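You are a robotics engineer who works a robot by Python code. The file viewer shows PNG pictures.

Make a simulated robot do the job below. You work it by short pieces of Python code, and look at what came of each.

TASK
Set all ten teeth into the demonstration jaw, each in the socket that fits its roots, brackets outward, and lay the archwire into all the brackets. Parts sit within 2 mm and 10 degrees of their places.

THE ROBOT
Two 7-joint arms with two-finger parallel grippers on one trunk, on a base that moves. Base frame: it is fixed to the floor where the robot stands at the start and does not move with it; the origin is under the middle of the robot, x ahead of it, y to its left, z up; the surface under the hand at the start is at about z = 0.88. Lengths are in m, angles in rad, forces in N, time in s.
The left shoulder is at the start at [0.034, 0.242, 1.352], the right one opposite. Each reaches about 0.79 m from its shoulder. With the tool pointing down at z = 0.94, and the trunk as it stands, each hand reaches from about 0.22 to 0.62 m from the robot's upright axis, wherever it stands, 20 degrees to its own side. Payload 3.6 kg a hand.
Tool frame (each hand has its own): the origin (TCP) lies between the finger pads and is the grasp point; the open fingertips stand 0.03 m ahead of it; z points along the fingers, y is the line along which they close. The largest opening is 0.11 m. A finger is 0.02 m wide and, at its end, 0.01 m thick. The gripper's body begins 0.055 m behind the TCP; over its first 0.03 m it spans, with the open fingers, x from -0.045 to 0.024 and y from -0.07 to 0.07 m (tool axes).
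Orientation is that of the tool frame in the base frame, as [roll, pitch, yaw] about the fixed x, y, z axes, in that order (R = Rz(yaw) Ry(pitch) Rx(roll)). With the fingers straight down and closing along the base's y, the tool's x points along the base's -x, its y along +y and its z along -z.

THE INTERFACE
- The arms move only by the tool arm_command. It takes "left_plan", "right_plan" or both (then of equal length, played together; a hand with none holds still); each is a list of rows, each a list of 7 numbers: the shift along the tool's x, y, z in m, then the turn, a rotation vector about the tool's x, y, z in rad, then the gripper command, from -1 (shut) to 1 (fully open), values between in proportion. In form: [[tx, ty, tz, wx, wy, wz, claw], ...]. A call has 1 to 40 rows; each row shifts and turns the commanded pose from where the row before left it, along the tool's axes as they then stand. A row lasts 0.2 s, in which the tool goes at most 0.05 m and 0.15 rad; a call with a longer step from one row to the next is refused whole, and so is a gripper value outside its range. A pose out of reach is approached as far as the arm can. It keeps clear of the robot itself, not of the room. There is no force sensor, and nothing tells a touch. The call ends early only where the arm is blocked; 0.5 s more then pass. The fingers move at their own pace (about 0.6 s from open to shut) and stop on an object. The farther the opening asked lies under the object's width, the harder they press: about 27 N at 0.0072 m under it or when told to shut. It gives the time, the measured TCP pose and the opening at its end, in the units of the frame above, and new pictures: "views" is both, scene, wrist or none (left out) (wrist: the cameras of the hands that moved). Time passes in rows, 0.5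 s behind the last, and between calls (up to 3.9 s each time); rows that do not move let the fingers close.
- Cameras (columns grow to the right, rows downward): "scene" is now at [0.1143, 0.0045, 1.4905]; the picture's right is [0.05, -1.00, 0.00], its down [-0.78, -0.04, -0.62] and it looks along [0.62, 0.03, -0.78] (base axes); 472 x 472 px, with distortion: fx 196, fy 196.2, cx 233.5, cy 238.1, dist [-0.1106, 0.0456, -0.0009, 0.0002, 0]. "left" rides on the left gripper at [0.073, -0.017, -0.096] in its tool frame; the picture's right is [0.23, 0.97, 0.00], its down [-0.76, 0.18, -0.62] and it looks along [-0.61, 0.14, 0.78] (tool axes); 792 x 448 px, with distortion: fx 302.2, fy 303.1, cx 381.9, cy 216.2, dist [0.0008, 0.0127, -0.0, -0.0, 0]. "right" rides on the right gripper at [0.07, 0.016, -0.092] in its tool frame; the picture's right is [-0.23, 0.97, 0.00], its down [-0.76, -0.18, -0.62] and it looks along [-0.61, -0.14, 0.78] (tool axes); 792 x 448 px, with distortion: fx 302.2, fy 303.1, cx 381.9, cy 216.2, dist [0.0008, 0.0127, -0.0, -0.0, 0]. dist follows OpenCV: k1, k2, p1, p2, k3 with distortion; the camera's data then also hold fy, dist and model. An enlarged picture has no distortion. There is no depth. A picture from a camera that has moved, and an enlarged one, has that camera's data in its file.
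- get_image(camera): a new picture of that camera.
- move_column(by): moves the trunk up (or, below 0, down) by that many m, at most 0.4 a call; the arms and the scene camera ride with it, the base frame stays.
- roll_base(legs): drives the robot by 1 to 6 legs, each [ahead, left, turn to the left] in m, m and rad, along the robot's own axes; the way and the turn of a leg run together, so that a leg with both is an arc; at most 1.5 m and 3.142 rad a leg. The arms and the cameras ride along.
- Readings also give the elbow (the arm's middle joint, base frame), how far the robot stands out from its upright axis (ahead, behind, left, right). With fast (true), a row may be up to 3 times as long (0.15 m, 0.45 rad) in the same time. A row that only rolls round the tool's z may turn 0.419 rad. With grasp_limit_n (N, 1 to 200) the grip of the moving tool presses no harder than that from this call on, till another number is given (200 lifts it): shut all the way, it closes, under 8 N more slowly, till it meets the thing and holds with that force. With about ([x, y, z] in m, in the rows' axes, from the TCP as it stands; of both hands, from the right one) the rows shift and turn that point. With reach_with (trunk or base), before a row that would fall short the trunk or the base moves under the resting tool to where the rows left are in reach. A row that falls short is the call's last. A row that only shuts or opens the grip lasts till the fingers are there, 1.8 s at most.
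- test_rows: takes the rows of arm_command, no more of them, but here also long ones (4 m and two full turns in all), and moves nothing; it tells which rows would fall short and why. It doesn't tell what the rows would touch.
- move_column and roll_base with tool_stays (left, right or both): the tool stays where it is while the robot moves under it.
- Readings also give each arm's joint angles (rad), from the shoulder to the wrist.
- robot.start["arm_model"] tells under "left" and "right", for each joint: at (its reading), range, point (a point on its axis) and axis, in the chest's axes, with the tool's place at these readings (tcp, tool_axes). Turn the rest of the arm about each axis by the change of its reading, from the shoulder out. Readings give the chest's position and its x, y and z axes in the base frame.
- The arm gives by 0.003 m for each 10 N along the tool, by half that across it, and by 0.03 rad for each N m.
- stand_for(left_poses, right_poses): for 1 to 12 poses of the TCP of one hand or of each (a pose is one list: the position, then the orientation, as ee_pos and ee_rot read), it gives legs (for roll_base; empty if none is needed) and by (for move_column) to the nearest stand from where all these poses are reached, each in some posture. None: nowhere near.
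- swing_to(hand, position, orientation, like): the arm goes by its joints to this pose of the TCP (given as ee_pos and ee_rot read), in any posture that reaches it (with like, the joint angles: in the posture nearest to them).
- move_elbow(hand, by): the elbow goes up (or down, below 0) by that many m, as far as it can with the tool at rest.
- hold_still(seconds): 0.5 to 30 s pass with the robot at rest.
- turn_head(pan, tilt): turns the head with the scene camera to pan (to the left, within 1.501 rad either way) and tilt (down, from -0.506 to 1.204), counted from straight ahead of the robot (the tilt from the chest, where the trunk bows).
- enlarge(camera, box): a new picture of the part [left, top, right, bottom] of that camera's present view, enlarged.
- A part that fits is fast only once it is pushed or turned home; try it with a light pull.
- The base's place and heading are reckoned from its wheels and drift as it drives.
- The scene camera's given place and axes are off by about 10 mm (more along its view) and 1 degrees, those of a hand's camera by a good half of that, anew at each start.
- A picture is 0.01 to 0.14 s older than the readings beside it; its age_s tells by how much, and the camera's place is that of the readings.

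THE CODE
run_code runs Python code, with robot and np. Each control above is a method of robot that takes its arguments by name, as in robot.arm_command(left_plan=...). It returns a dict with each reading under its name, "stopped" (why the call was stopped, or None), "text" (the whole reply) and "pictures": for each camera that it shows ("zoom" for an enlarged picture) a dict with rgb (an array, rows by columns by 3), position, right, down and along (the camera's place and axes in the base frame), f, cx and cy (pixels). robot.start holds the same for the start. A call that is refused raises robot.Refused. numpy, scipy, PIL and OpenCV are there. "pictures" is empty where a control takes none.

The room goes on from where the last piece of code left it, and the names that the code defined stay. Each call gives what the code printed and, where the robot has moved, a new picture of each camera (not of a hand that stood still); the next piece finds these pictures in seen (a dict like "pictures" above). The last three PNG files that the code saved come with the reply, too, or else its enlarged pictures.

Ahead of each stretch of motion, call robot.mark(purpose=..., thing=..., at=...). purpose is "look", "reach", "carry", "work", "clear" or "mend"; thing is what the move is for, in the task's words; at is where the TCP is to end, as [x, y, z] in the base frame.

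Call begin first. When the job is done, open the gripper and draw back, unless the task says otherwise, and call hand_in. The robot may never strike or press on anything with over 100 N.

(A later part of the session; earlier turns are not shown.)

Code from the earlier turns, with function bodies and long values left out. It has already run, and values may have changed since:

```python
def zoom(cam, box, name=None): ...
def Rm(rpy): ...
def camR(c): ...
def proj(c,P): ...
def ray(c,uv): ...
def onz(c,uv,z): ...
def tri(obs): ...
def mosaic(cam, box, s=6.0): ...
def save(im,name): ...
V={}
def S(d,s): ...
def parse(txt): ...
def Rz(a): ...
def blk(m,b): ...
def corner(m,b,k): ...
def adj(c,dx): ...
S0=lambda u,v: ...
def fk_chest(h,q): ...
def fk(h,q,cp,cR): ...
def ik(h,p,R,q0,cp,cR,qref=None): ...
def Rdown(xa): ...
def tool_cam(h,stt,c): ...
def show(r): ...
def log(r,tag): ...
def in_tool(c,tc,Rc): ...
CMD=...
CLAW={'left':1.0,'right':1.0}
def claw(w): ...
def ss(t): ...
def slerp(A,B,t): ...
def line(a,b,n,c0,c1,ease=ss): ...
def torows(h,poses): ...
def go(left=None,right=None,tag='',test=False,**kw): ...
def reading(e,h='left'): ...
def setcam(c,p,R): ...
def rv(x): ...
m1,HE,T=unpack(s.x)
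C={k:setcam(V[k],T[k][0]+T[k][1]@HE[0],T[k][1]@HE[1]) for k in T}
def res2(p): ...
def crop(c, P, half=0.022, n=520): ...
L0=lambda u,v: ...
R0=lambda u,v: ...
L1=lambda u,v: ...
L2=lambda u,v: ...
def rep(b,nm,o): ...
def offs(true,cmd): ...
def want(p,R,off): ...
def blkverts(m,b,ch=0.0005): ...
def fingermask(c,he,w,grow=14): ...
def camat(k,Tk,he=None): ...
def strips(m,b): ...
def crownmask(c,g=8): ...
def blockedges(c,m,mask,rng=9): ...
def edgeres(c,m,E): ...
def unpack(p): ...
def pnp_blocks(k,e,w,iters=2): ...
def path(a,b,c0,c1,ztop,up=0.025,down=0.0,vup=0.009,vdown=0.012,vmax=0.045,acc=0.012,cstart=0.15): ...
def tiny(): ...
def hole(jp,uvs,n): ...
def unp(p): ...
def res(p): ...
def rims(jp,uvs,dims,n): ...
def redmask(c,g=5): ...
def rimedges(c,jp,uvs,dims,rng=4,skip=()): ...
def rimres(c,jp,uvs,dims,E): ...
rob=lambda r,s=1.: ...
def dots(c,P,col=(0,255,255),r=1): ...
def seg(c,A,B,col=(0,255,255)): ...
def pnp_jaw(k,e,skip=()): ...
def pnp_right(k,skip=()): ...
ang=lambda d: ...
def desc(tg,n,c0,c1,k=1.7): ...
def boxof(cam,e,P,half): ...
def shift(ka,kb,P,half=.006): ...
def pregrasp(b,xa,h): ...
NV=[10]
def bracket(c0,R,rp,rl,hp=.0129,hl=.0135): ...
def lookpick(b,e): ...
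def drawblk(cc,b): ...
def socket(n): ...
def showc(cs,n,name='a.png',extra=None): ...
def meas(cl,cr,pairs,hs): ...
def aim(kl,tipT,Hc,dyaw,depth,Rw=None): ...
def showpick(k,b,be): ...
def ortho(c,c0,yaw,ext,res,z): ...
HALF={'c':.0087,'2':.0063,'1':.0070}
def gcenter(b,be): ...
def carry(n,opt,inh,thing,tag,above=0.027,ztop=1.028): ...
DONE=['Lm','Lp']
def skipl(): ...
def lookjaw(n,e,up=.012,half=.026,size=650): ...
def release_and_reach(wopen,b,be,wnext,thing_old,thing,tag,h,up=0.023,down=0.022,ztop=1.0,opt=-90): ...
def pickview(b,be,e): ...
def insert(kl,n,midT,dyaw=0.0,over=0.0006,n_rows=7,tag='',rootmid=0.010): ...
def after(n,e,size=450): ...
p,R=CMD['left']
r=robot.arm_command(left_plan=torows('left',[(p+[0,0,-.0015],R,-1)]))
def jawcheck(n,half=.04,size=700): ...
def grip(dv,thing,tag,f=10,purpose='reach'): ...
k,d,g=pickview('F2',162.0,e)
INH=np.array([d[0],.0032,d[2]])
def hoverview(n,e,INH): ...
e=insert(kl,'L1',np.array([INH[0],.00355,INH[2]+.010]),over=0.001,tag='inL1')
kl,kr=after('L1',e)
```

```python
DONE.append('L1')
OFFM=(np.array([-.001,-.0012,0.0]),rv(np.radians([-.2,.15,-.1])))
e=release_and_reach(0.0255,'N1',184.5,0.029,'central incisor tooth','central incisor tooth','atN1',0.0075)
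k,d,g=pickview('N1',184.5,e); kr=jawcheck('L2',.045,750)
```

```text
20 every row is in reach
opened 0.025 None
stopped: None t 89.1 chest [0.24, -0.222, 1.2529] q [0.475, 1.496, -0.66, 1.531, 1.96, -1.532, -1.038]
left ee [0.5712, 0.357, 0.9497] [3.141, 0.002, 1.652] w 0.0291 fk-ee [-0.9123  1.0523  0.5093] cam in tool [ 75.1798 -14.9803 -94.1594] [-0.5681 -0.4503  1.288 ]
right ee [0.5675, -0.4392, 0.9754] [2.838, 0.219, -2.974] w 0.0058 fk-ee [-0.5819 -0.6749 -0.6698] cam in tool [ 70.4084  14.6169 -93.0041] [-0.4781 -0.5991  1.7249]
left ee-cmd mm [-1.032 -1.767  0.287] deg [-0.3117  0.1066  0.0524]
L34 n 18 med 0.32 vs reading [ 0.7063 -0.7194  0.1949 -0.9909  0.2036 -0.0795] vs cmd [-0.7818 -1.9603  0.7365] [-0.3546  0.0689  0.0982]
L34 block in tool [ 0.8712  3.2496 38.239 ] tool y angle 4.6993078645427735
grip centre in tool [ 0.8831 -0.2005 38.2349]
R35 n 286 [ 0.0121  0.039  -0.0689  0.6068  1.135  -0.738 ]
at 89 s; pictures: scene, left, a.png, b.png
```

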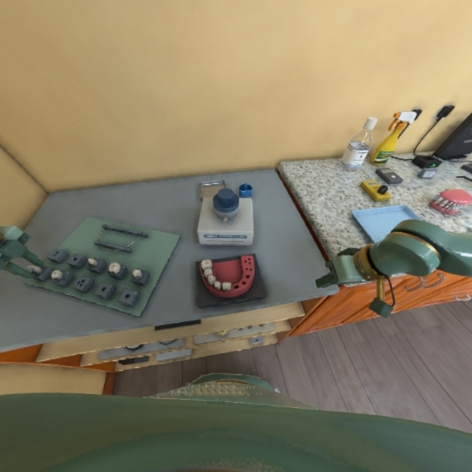

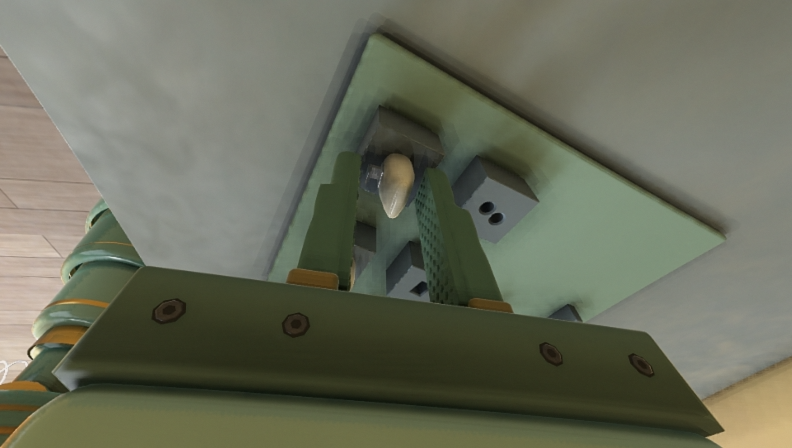

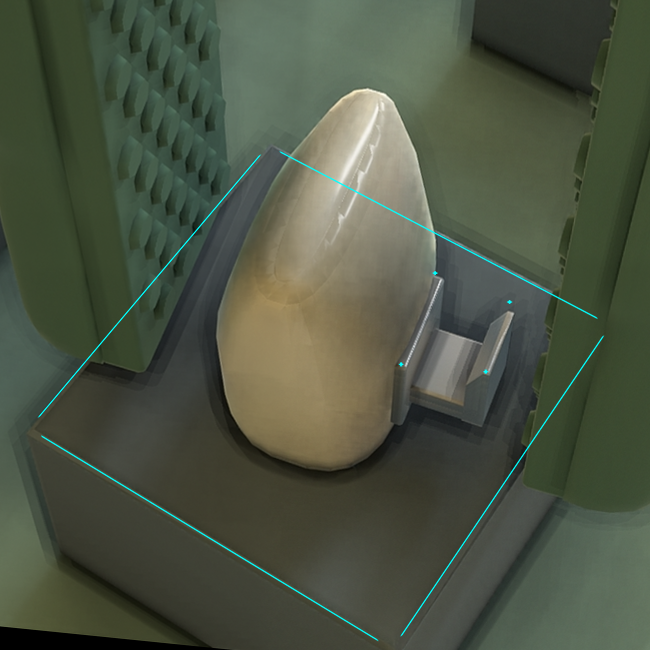

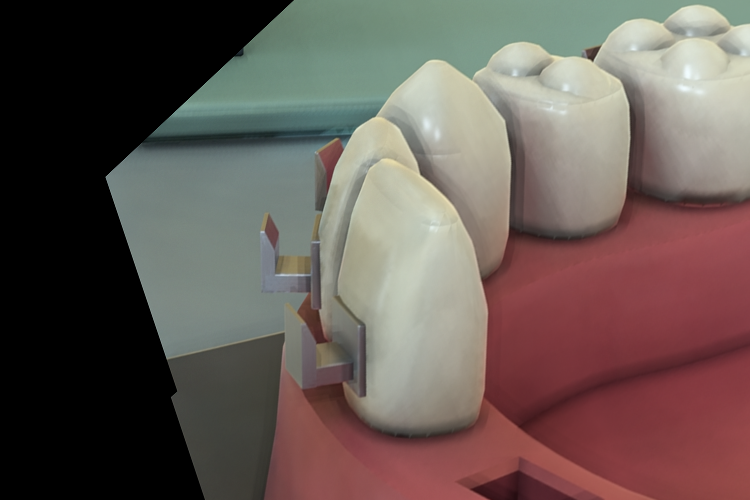

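```python
def grip(dv,thing,tag,f=10,purpose='reach',dyaw=0.0):
    p,R=CMD['left']; q=p+R@np.array(dv); R=Rz(np.radians(dyaw))@R
    robot.mark(purpose=purpose,thing=thing,at=[float(x) for x in q])
    return go(([(q,R,CLAW['left'])] if np.any(dv) else [])+[(q,R,-1)],None,tag,grasp_limit_n=f)
e=grip([0,-.0002,.0008],'central incisor tooth','gripN1',dyaw=-2.2)
k,d,g=pickview('N1',182.5,e)
assert 0.019<e['left_width']<0.0225
INH=np.array([d[0],.0034,d[2]])
e=carry('R1',-90,INH,'central incisor tooth','hoverR1',above=0.025,ztop=1.034)
kl,kr,cl,cr=hoverview('R1',e,INH)
```

```text
stopped: None t 90.6 chest [0.2401, -0.222, 1.2529] q [0.475, 1.491, -0.658, 1.527, 1.958, -1.538, -1.075]
left ee [0.5712, 0.3588, 0.9476] [-3.141, 0.003, 1.614] w 0.0207 fk-ee [-0.6898 -0.5778  1.6116] cam in tool [ 72.5723 -16.0246 -95.2087] [-0.5689 -0.4488  1.2869]
right ee [0.5676, -0.4392, 0.9754] [2.838, 0.219, -2.974] w 0.0058 fk-ee [-0.5819 -0.71   -0.6698] cam in tool [ 70.4084  14.6169 -93.0041] [-0.478  -0.5991  1.7249]
left ee-cmd mm [-0.8348  0.0462 -1.0125] deg [-0.3675  0.1839  0.0751]
L36 n 15 med 0.27 vs reading [ 0.3669 -1.4612  0.4445 -0.8874 -0.4281  0.6615] vs cmd [-0.8127 -1.7039  0.2378] [-0.3567  0.1583  0.1496]
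L36 block in tool [ 0.7381  3.4863 36.9356] tool y angle 2.5477268748561275
grip centre in tool [ 0.7413  0.0362 36.9361]
21 every row is in reach
stopped: None t 95.3 chest [0.24, -0.2223, 1.2533] q [1.182, 0.218, -1.333, 1.908, 2.002, -2.311, 1.25]
left ee [0.5621, -0.2204, 0.9861] [-3.14, 0.0, 1.968] w 0.0207 fk-ee [ 0.2296 -0.6131 -0.6905] cam in tool [ 72.2216 -15.4003 -95.0756] [-0.5684 -0.4481  1.2862]
right ee [0.5676, -0.4395, 0.9753] [2.838, 0.219, -2.974] w 0.0058 fk-ee [-0.7312 -0.428  -0.3337] cam in tool [ 70.4084  14.6169 -93.0041] [-0.4783 -0.599   1.7251]
left ee-cmd mm [-1.2548 -1.0411  2.354 ] deg [-0.1854  0.134  -0.0792]
L37 n 35 med 0.58 vs reading [ 0.253  -0.0226 -0.2659  2.5473  2.0236  2.3807] vs cmd [-0.8869 -1.3703  1.7428] [0.0052 0.1955 0.1047]
R37 n 283 [-0.1532 -0.275   0.0046  0.6158  0.7867 -0.8462]
tip-socket [0.1592 0.5969 6.1412] px [[294.729 365.687]] [[298.8726 421.4415]]
at 95 s; pictures: scene, left, a.png
```

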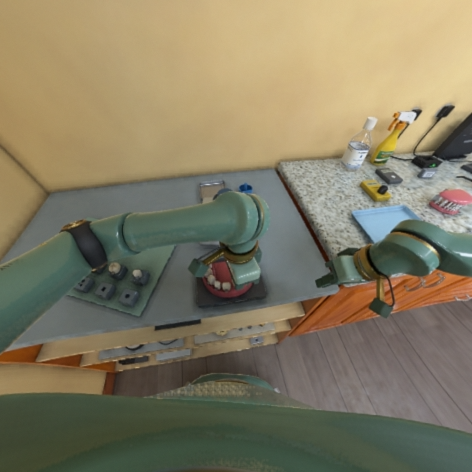

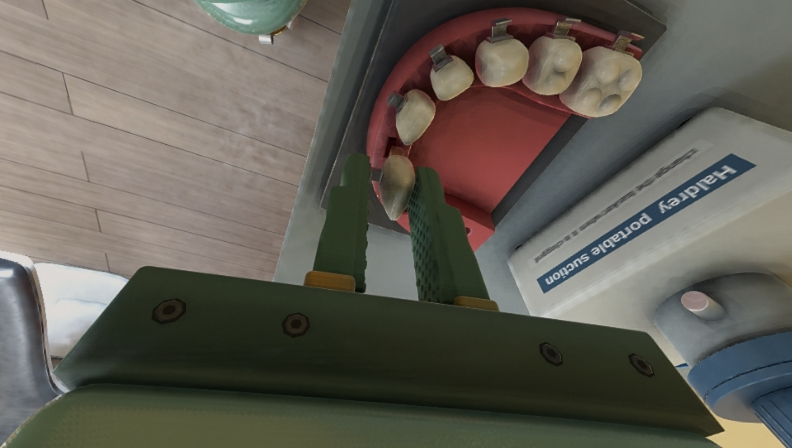

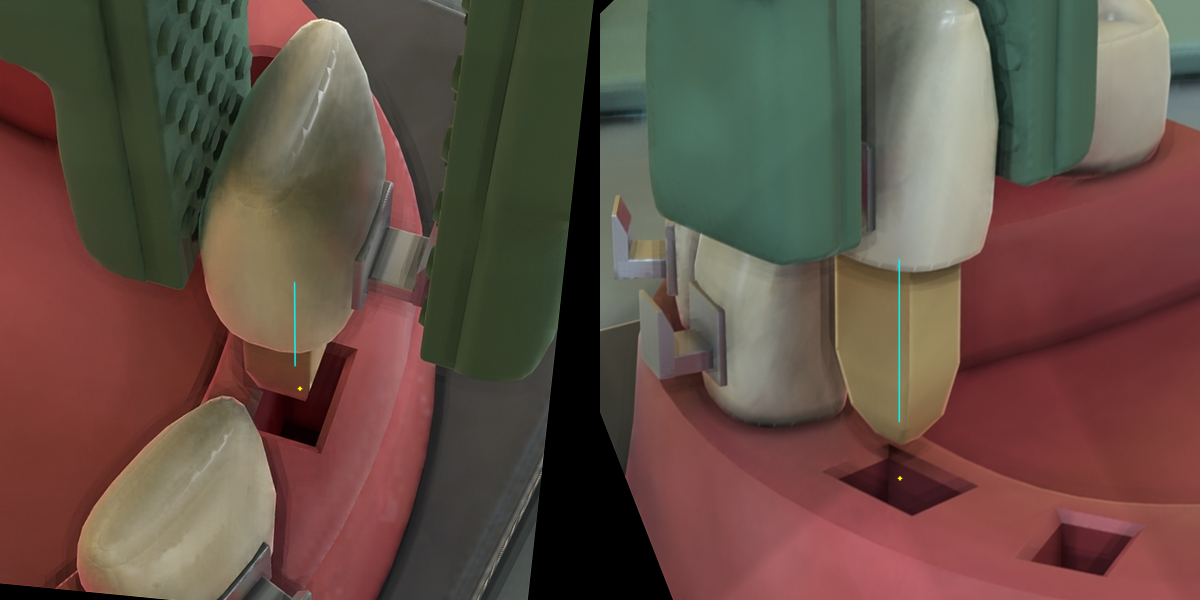

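```python
e=insert(kl,'R1',np.array([INH[0],.0034,INH[2]+.010]),over=0.0002,tag='inR1'); kl,kr=after('R1',e)
```

```text
move [ -0.1847  -0.5698 -26.3411]
stopped: None t 97.6 chest [0.24, -0.223, 1.2534] q [1.094, 0.216, -1.319, 1.888, 1.906, -2.309, 1.203]
left ee [0.5626, -0.2213, 0.9589] [-3.141, 0.002, 1.972] w 0.0207 fk-ee [-1.2653 -0.5503  1.1745] cam in tool [ 74.0745 -15.5876 -94.1391] [-0.5677 -0.45    1.2893]
right ee [0.5675, -0.4398, 0.9752] [2.834, 0.217, -2.973] w 0.0058 fk-ee [-0.6285 -0.3992  1.0289] cam in tool [ 70.608   15.0318 -92.7864] [-0.4774 -0.6038  1.7236]
left ee-cmd mm [-0.5701 -1.3713  1.4951] deg [-0.2689  0.0363  0.1498]
L38 n 13 med 0.69 vs reading [-0.0724 -0.6113 -0.5008  2.1862  3.0375  0.4354] vs cmd [-1.2751 -2.2578  1.5815] [-0.1483  0.1688  0.1404]
R38 n 254 [-0.2294 -0.4842 -0.0825  0.2166  0.7143 -0.9585]
socket in tool [ 1.5351  4.1137 36.5682] yaw 0.2904812180435101
at 98 s; pictures: scene, left, a.png
```

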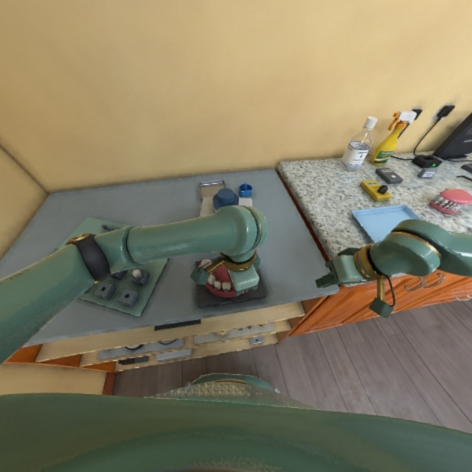

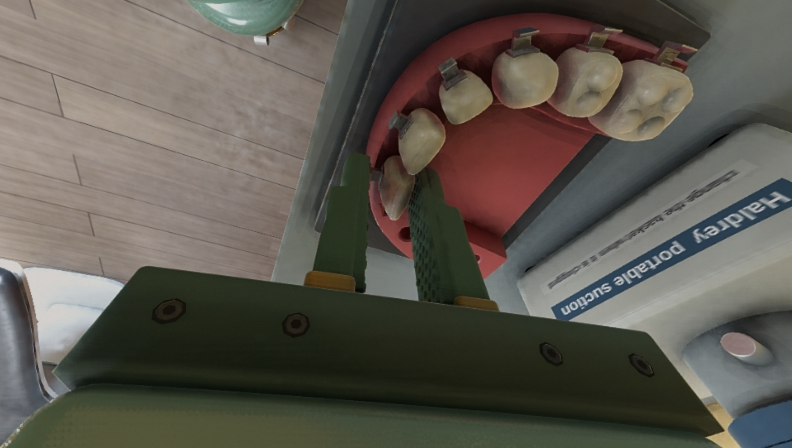

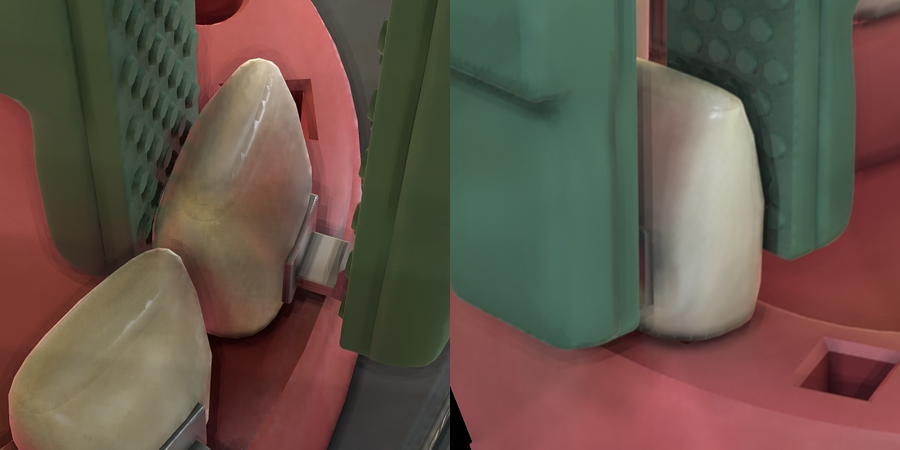

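```python
DONE.append('R1')
e=release_and_reach(0.0255,'F3',170.7,0.028,'central incisor tooth','lateral incisor tooth','atF3',0.0072)
k,d,g=pickview('F3',170.7,e); kr=jawcheck('R1',.045,750)
V['W2']=mosaic('left',[440,20,760,280]); C['W2']=camat('W2',T[k])
```

```text
18 every row is in reach
opened 0.0259 None
stopped: None t 102.7 chest [0.2398, -0.2227, 1.2527] q [0.426, 1.107, -0.372, 1.857, 1.852, -2.075, -0.606]
left ee [0.6054, 0.2012, 0.9491] [3.14, 0.002, 1.413] w 0.0281 fk-ee [-0.5904 -0.5366  1.1516] cam in tool [ 74.5337 -15.789  -94.9745] [-0.5671 -0.4497  1.2888]
right ee [0.5676, -0.4393, 0.9754] [2.837, 0.219, -2.976] w 0.0058 fk-ee [-1.439  -0.9322 -0.3474] cam in tool [ 70.3812  14.5384 -93.037 ] [-0.4776 -0.5984  1.723 ]
left ee-cmd mm [-2.125  -0.3471 -0.013 ] deg [-0.3279  0.0776  0.1587]
L39 n 34 med 0.51 vs reading [ 0.2229 -0.402   0.1495 -0.9676  0.7865 -0.7752] vs cmd [-2.1972 -1.0174  0.7122] [-0.3665  0.0903  0.1255]
L39 block in tool [ 0.0979  4.5546 37.9174] tool y angle 350.9260829463732
grip centre in tool [ 0.1112  1.1547 37.9123]
R40 n 248 [-0.0513 -0.0775 -0.0308  0.5634  0.8418 -0.4385]
at 103 s; pictures: scene, left, a.png, b.png
```

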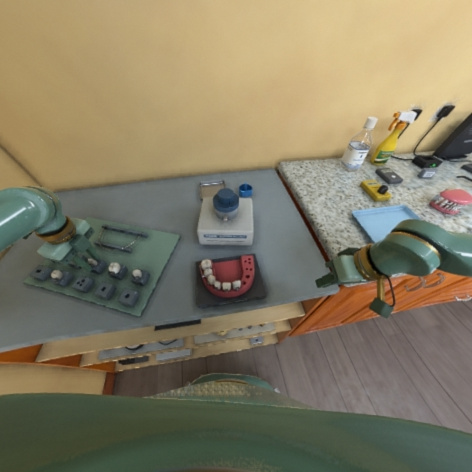

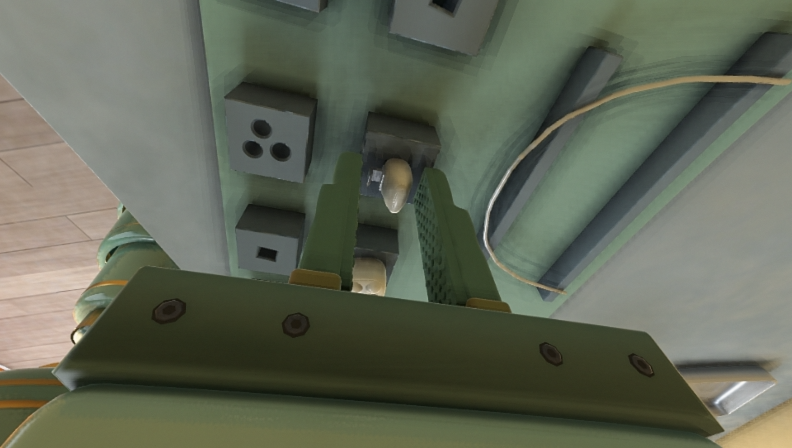

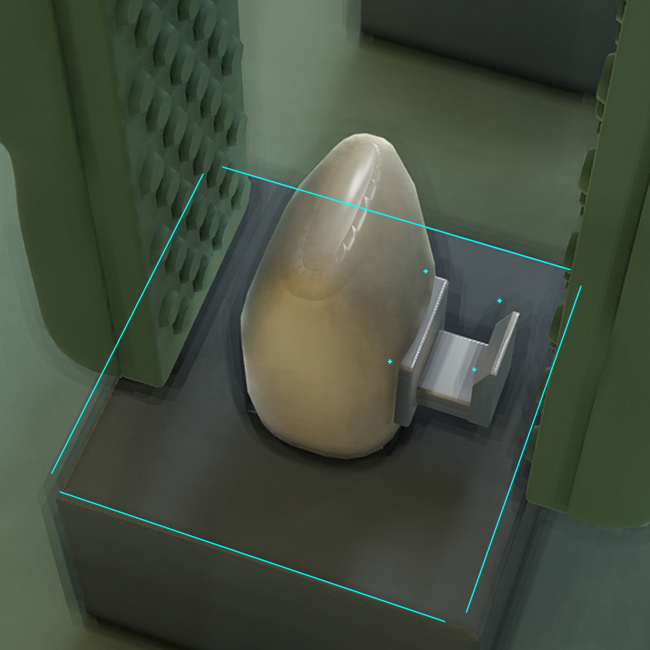

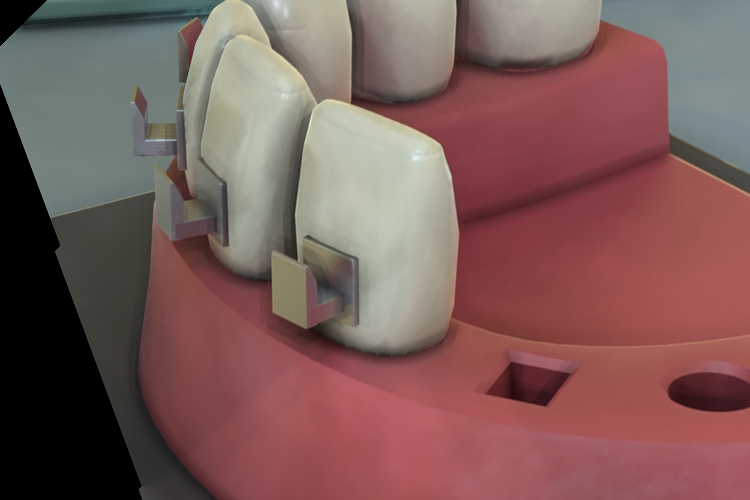

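```python
e=grip([-.0006,-.0003,.0005],'lateral incisor tooth','gripF3',dyaw=-1.0)
k,d,g=pickview('F3',169.7,e)
assert 0.018<e['left_width']<0.0215
INH=np.array([d[0],.0031,d[2]])
e=carry('R2',-90,INH,'lateral incisor tooth','hoverR2',above=0.025,ztop=1.034)
kl,kr,cl,cr=hoverview('R2',e,INH)
```

```text
stopped: None t 104.1 chest [0.2398, -0.2228, 1.2526] q [0.414, 1.091, -0.351, 1.861, 1.852, -2.096, -0.618]
left ee [0.6055, 0.2, 0.9484] [3.14, 0.002, 1.392] w 0.0197 fk-ee [-0.8484 -1.498   1.2993] cam in tool [ 74.1274 -16.5313 -95.2749] [-0.5688 -0.449   1.2874]
right ee [0.5675, -0.4394, 0.9753] [2.837, 0.219, -2.976] w 0.0058 fk-ee [-0.8502 -0.7566  0.2384] cam in tool [ 70.3812  14.5384 -93.037 ] [-0.4777 -0.5985  1.7232]
left ee-cmd mm [-1.6342 -1.0045 -0.2101] deg [-0.3264  0.0839 -0.0445]
L41 n 62 med 0.57 vs reading [ 0.7783  0.1704 -0.2861 -1.6474  1.1592  1.9108] vs cmd [-1.2802 -1.5832  0.1534] [-0.4612  0.0964  0.0403]
L41 block in tool [ 1.2412  3.8306 36.8509] tool y angle 349.8410715372633
grip centre in tool [ 1.2496  0.4307 36.8448]
18 every row is in reach
stopped: None t 108.2 chest [0.2395, -0.222, 1.2532] q [1.244, 0.164, -1.381, 1.81, 1.974, -2.213, 1.571]
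left ee [0.576, -0.2405, 0.9846] [-3.138, 0.0, 2.365] w 0.0197 fk-ee [-1.875  -0.0884  1.0026] cam in tool [ 72.4154 -16.9598 -95.5397] [-0.5662 -0.4465  1.287 ]
right ee [0.5676, -0.4396, 0.9753] [2.837, 0.219, -2.976] w 0.0058 fk-ee [-0.8874 -0.2742 -0.4815] cam in tool [ 70.3651  14.6314 -93.004 ] [-0.4778 -0.5987  1.7232]
left ee-cmd mm [-0.75   -1.0163  0.9387] deg [-0.2972  0.1941 -0.313 ]
L42 n 31 med 0.09 vs reading [ 0.7667  0.6042  0.4913  2.0309  1.4453 -1.3735] vs cmd [-0.9208 -0.4563  1.9313] [-0.1097  0.2535 -0.3952]
R42 n 254 [-0.1484 -0.3684  0.1064  0.3797  0.1076 -0.7646]
tip-socket [0.0909 1.379  6.3296] px [[287.6801 366.3153]] [[294.6455 415.4564]]
at 108 s; pictures: scene, left, a.png
```

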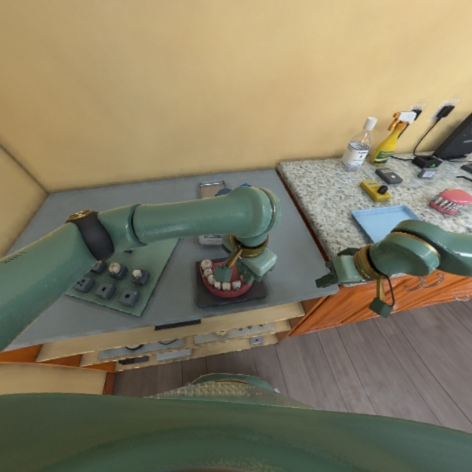

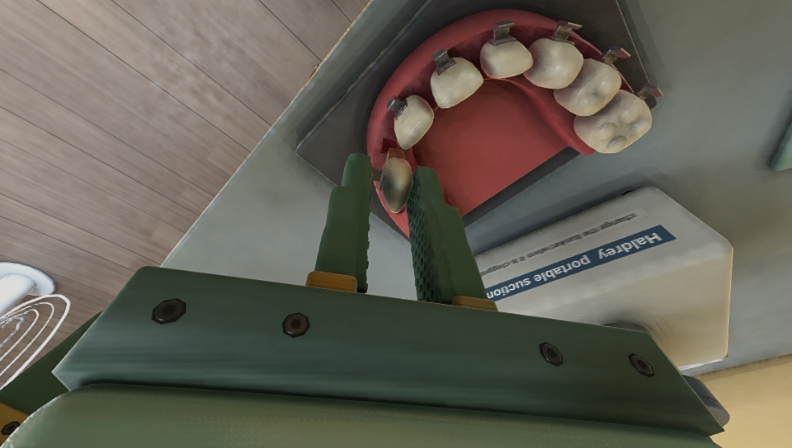

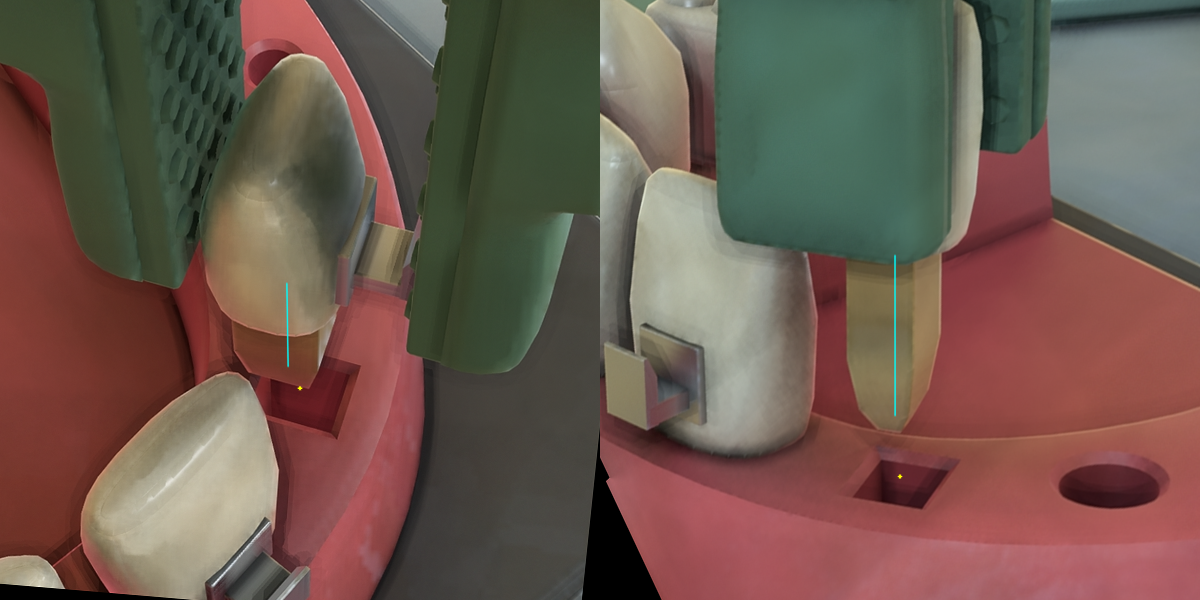

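```python
e=insert(kl,'R2',np.array([INH[0]+.0001,.0032,INH[2]+.010]),dyaw=0.3,over=0.0003,tag='inR2'); kl,kr=after('R2',e)
```

```text
move [ -0.1083  -1.5191 -26.6296]
stopped: None t 109.8 chest [0.2394, -0.222, 1.2532] q [1.18, 0.161, -1.393, 1.782, 1.874, -2.178, 1.527]
left ee [0.5749, -0.2418, 0.9596] [3.139, 0.004, 2.376] w 0.0197 fk-ee [-0.2112  0.0293 -0.5883] cam in tool [ 71.7234 -15.3754 -93.0278] [-0.5672 -0.4498  1.2867]
right ee [0.5675, -0.4395, 0.9754] [2.837, 0.219, -2.976] w 0.0058 fk-ee [-1.1601 -0.093  -0.4636] cam in tool [ 70.4775  14.5605 -93.0525] [-0.4779 -0.5985  1.7231]
left ee-cmd mm [-1.7417 -0.7972  2.5683] deg [-0.2008 -0.2186  0.0171]
L43 n 36 med 0.27 vs reading [ 0.891   0.2761 -0.5305  2.1717  3.3203 -2.2785] vs cmd [-0.9564 -0.5064  1.7436] [-0.0371 -0.0335 -0.1559]
R43 n 219 [-0.3174 -0.3818  0.1433  0.2397  0.2193 -0.3927]
socket in tool [ 1.4685  3.0869 36.3724] yaw 0.2945722366808923
at 110 s; pictures: scene, left, a.png
```

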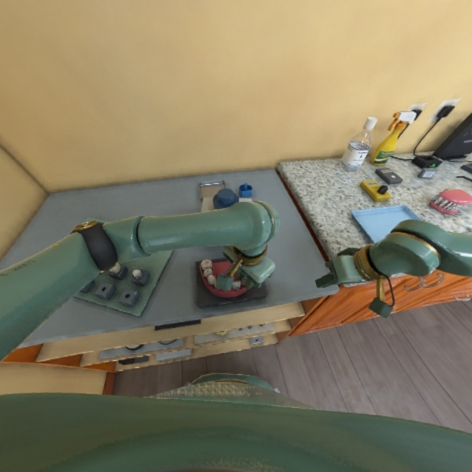

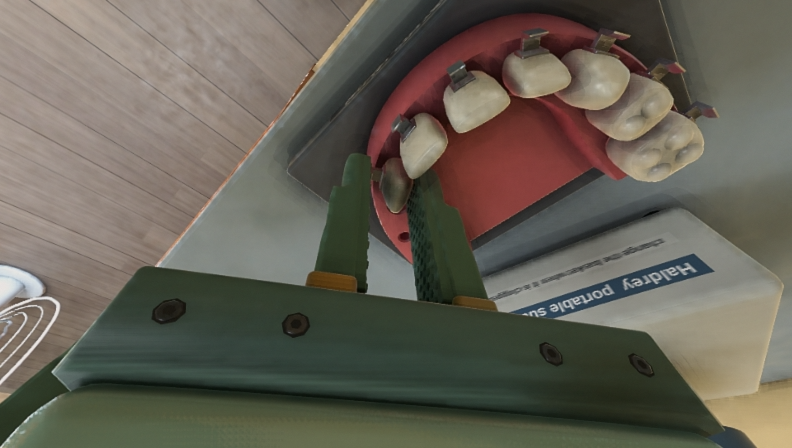

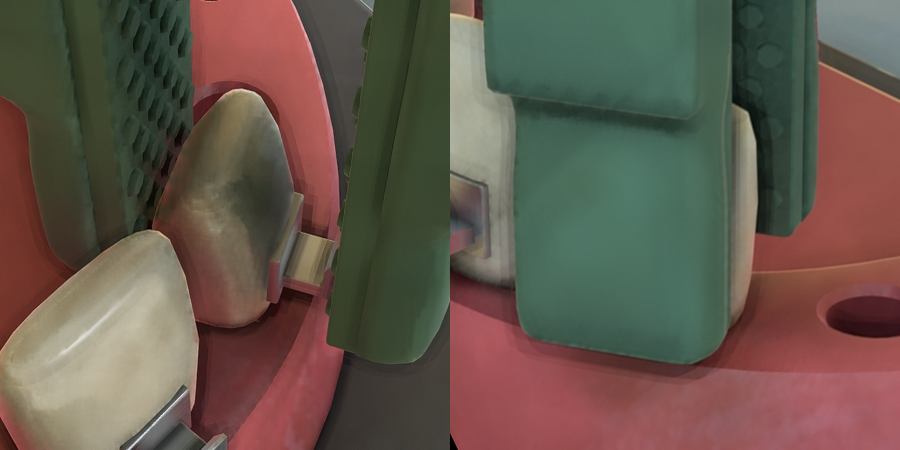

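```python
DONE.append('R2')
OFFM=(np.array([-.0009,-.0008,0.0005]),rv(np.radians([-.25,.1,0])))
e=release_and_reach(0.0243,'F5',194.8,0.032,'lateral incisor tooth','canine tooth','atF5',0.0070)
k,d,g=pickview('F5',194.8,e); kr=jawcheck('R2',.045,750)
V['W3']=mosaic('left',[440,0,792,140]); C['W3']=camat('W3',T[k])
```

```text
15 every row is in reach
opened 0.0261 None
stopped: None t 114.2 chest [0.2402, -0.2224, 1.2531] q [0.752, 0.983, -0.867, 2.133, 1.845, -2.117, 0.358]
left ee [0.5811, 0.052, 0.9487] [3.135, 0.003, 1.834] w 0.032 fk-ee [-0.1143 -0.813   1.4577] cam in tool [ 73.1128 -15.0157 -95.1208] [-0.5659 -0.4506  1.2873]
right ee [0.5676, -0.4393, 0.9754] [2.837, 0.219, -2.976] w 0.0058 fk-ee [-0.5532 -0.7245  0.5684] cam in tool [ 70.3812  14.5384 -93.037 ] [-0.4776 -0.5982  1.723 ]
left ee-cmd mm [-0.9111 -0.2561  0.287 ] deg [-0.3189 -0.3099  0.2801]
L44 n 36 med 0.67 vs reading [1.2396 0.0155 0.0891 0.0491 1.0867 0.9543] vs cmd [ 0.2714 -0.6472  1.1049] [-0.294  -0.2181  0.343 ]
L44 block in tool [ 0.2207  1.9356 37.6143] tool y angle 15.144733828563831
grip centre in tool [ 0.2404 -1.3643 37.5972]
R45 n 211 [-0.1816 -0.1972  0.0626  0.4321  0.9418 -0.3482]
at 114 s; pictures: scene, left, a.png, b.png
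```

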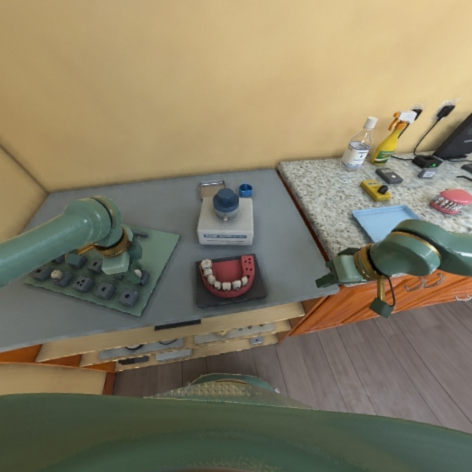

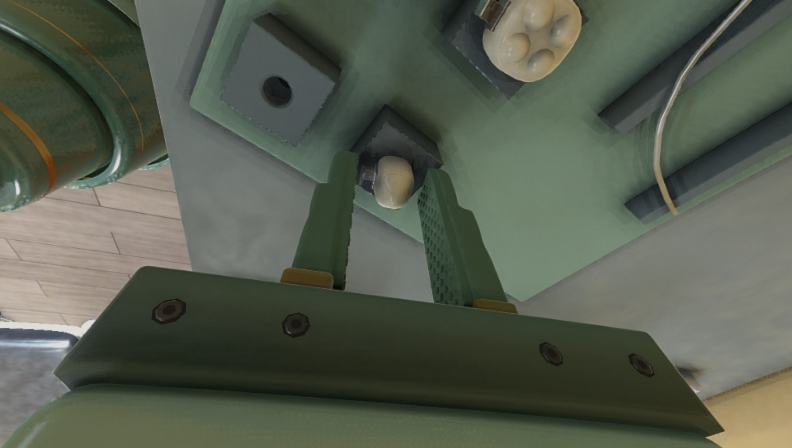

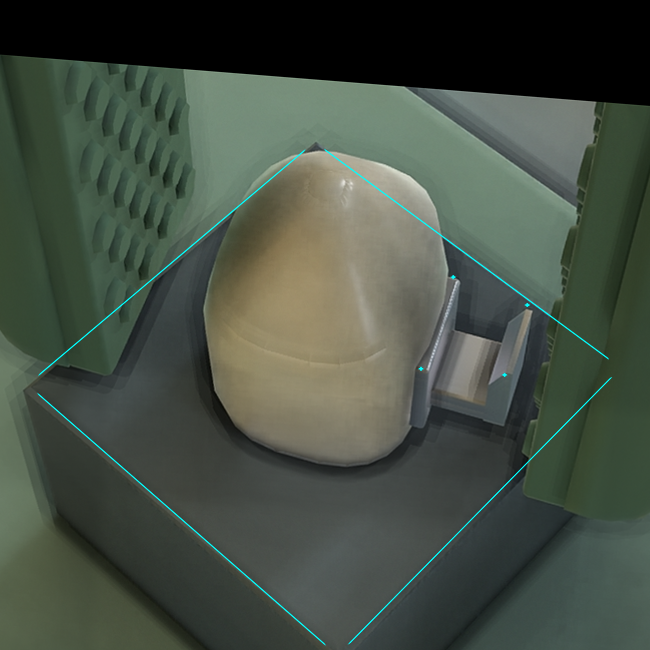

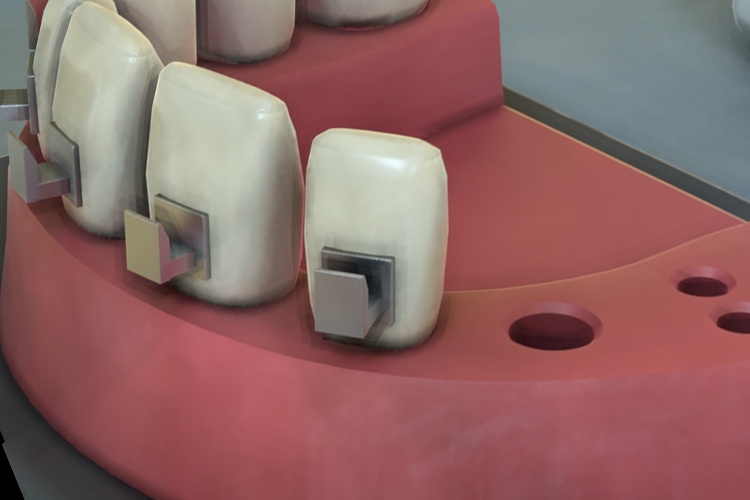

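```python
e=grip([-.0006,-.0014,.0005],'canine tooth','gripF5',dyaw=-1.0)
k,d,g=pickview('F5',194,e)
assert 0.022<e['left_width']<0.0255
INH=np.array([d[0],.0031,d[2]])
OFFJ=(np.array([-.001,-.0010,0.0012]),rv(np.radians([-.1,.15,-.15])))
e=carry('Rc',-90,INH,'canine tooth','hoverRc',above=0.025,ztop=1.034)
kl,kr,cl,cr=hoverview('Rc',e,INH)
```

```text
stopped: None t 115.6 chest [0.2402, -0.2225, 1.2531] q [0.752, 0.983, -0.871, 2.138, 1.847, -2.119, 0.344]
left ee [0.5796, 0.0499, 0.9483] [3.136, 0.001, 1.812] w 0.024 fk-ee [-0.4855  0.0223  1.4664] cam in tool [ 74.1836 -15.0762 -95.26  ] [-0.5658 -0.4495  1.2865]
right ee [0.5676, -0.4394, 0.9753] [2.837, 0.219, -2.976] w 0.0058 fk-ee [-0.5751 -0.7596  0.6684] cam in tool [ 70.3812  14.5384 -93.037 ] [-0.4776 -0.5984  1.7232]
left ee-cmd mm [-1.2117 -1.4206  0.3931] deg [-0.2274 -0.2205  0.0194]
L46 n 37 med 0.37 vs reading [ 1.0814  0.3932  0.1696 -0.9699  0.8617  0.4435] vs cmd [-0.373  -1.0162  1.2959] [-0.2915 -0.0987  0.065 ]
L46 block in tool [ 1.0701  4.1069 37.3009] tool y angle 13.866315745002037
grip centre in tool [ 1.0623  0.807  37.2902]
15 every row is in reach
stopped: None t 119.0 chest [0.2396, -0.2223, 1.2535] q [1.312, 0.134, -1.433, 1.702, 1.951, -2.101, 1.881]
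left ee [0.5974, -0.2501, 0.9825] [3.141, -0.003, 2.789] w 0.024 fk-ee [-1.9025 -0.8078  1.887 ] cam in tool [ 73.4237 -16.6269 -95.09  ] [-0.5691 -0.4499  1.2879]
right ee [0.5677, -0.4396, 0.9752] [2.837, 0.219, -2.976] w 0.0058 fk-ee [-1.2038 -0.5116  0.0425] cam in tool [ 70.3973  14.4454 -93.07  ] [-0.4776 -0.5983  1.7233]
left ee-cmd mm [ 0.3465 -0.086  -1.0114] deg [-0.009   0.2995 -0.0179]
L47 n 104 med 0.15 vs reading [ 0.327   0.452   0.5139  1.9427  2.0252 -3.2365] vs cmd [-0.2778 -0.0379  0.4461] [ 0.1173  0.3644 -0.2505]
R47 n 213 [-0.059  -0.3087 -0.0108  0.1933  0.9687 -0.5761]
tip-socket [0.5142 1.1799 4.2577] px [[288.4913 366.5847]] [[298.1667 433.5366]]
at 119 s; pictures: scene, left, a.png
```

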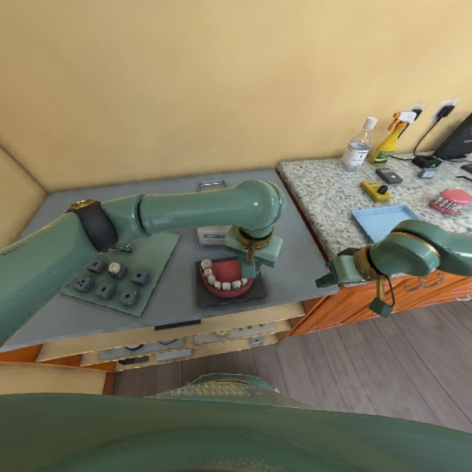

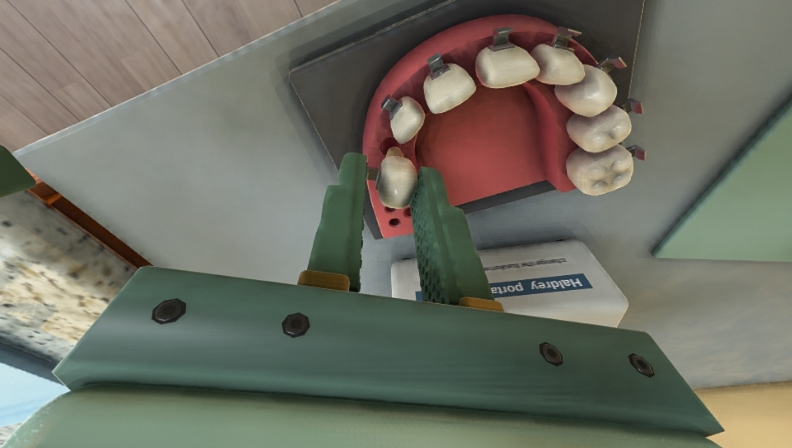

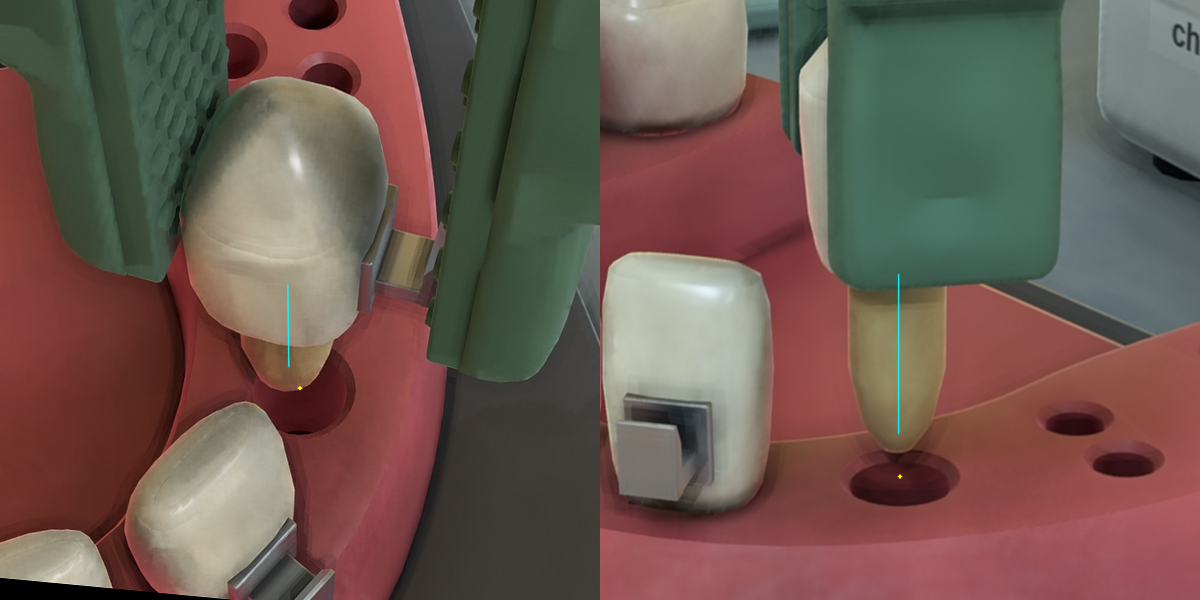

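```python
zt=(T[kl][1]@INH+T[kl][0])[2]
cc=crop(C[kl],T[kl][1]@(INH+[0,-.011,-.011])+T[kl][0],.009,600)
base=T[kl][1]@INH+T[kl][0]-[0,0,.0007]
be=socket('Rc')[1]; dots(cc,bracket(base,Rz(np.radians(be)),.0094,.0155),r=3)
save(cc['rgb'],'a.png')
```

```text
at 119 s; pictures: a.png
```

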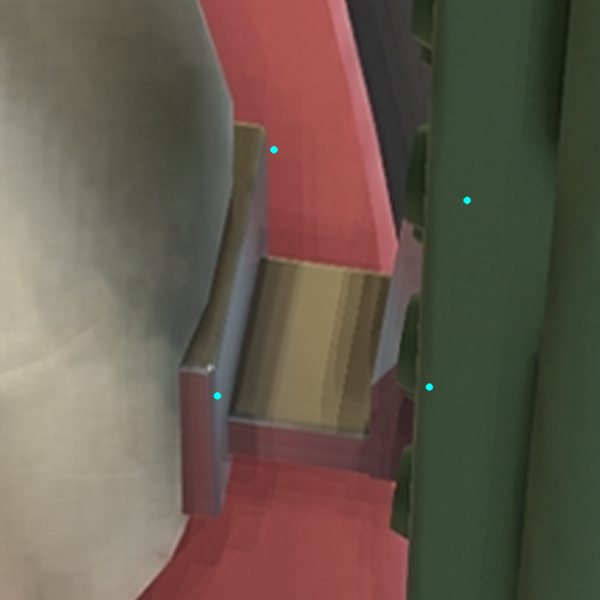

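```python
e=insert(kl,'Rc',np.array([INH[0],.0032,INH[2]+.010]),dyaw=-1.3,over=0.0002,tag='inRc'); kl,kr=after('Rc',e)
```

```text
move [ -0.6671  -1.2361 -24.458 ]
stopped: None t 120.8 chest [0.2397, -0.222, 1.2535] q [1.26, 0.127, -1.447, 1.684, 1.869, -2.072, 1.834]
left ee [0.596, -0.2523, 0.9602] [3.136, 0.004, 2.771] w 0.024 fk-ee [-1.6948 -0.501   1.4015] cam in tool [ 73.2361 -16.2731 -94.3862] [-0.5683 -0.4516  1.2858]
right ee [0.5678, -0.4394, 0.9753] [2.837, 0.219, -2.976] w 0.0058 fk-ee [-1.2065 -0.4257 -0.0488] cam in tool [ 70.3812  14.5384 -93.037 ] [-0.4775 -0.5983  1.7233]
left ee-cmd mm [-0.3864 -1.0499  1.1467] deg [ 0.1096 -0.1755  0.2511]
L48 n 118 med 0.18 vs reading [ 0.4561  0.9146 -0.115   1.742   1.2667 -2.8726] vs cmd [-0.7777 -0.3857  1.7324] [ 0.1924 -0.194   0.0459]
R48 n 167 [ 0.1062 -0.1639 -0.0944 -0.0099  0.4361 -0.4171]
socket in tool [ 1.0876  3.5496 38.3988] yaw -1.1042064205745987
at 121 s; pictures: scene, left, a.png
```

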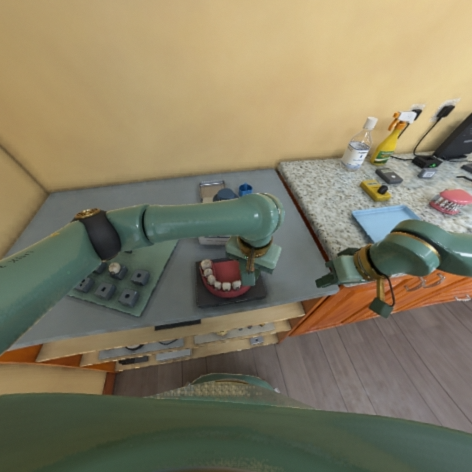

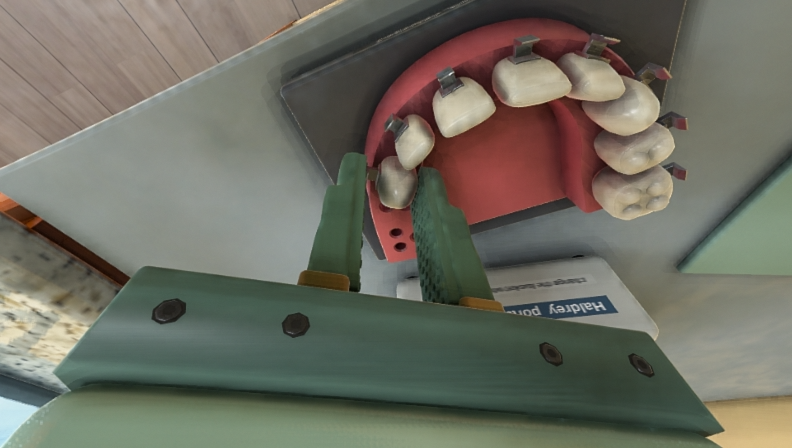

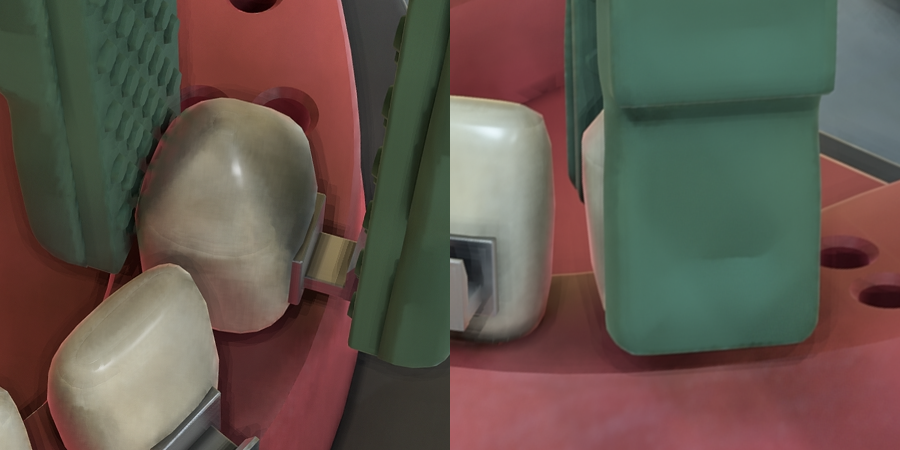

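```python
DONE.append('Rc'); HALF.update({'p':.0106,'m':.0130})
OFFM=(np.array([-.0009,-.0012,0.0005]),rv(np.radians([-.25,.1,0])))
e=release_and_reach(0.0285,'N2',195.0,0.0365,'canine tooth','premolar tooth','atN2',0.0070)
k,d,g=pickview('N2',195.0,e); kr=jawcheck('Rc',.045,750)
```

```text
20 every row is in reach
opened 0.0283 None
stopped: None t 126.3 chest [0.2404, -0.2211, 1.2517] q [0.717, 1.546, -0.969, 1.826, 1.881, -1.473, -0.592]
left ee [0.5583, 0.2839, 0.9475] [-3.141, -0.002, 1.837] w 0.036 fk-ee [-0.4883 -0.172   0.1108] cam in tool [ 72.4404 -17.5656 -94.5449] [-0.5663 -0.448   1.2876]
right ee [0.5676, -0.4392, 0.9754] [2.837, 0.219, -2.976] w 0.0058 fk-ee [-0.839   0.5433 -1.3255] cam in tool [ 70.4936  14.4675 -93.0855] [-0.4776 -0.5985  1.723 ]
left ee-cmd mm [-1.053  -0.4697 -0.913 ] deg [-0.1485  0.1621  0.2526]
L49 n 58 med 0.98 vs reading [ 0.2795 -0.9613  0.7193 -3.2336 -0.0581 -1.1506] vs cmd [-1.0177 -1.5169 -0.1384] [-0.2747  0.1063  0.1364]
L49 block in tool [ 0.2812  3.7545 36.3593] tool y angle 15.13766973683076
grip centre in tool [ 0.2896  0.2045 36.3601]
R50 n 183 [-0.2573 -0.2052  0.1455  0.3682  0.5921 -0.3039]
at 126 s; pictures: scene, left, a.png, b.png
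```

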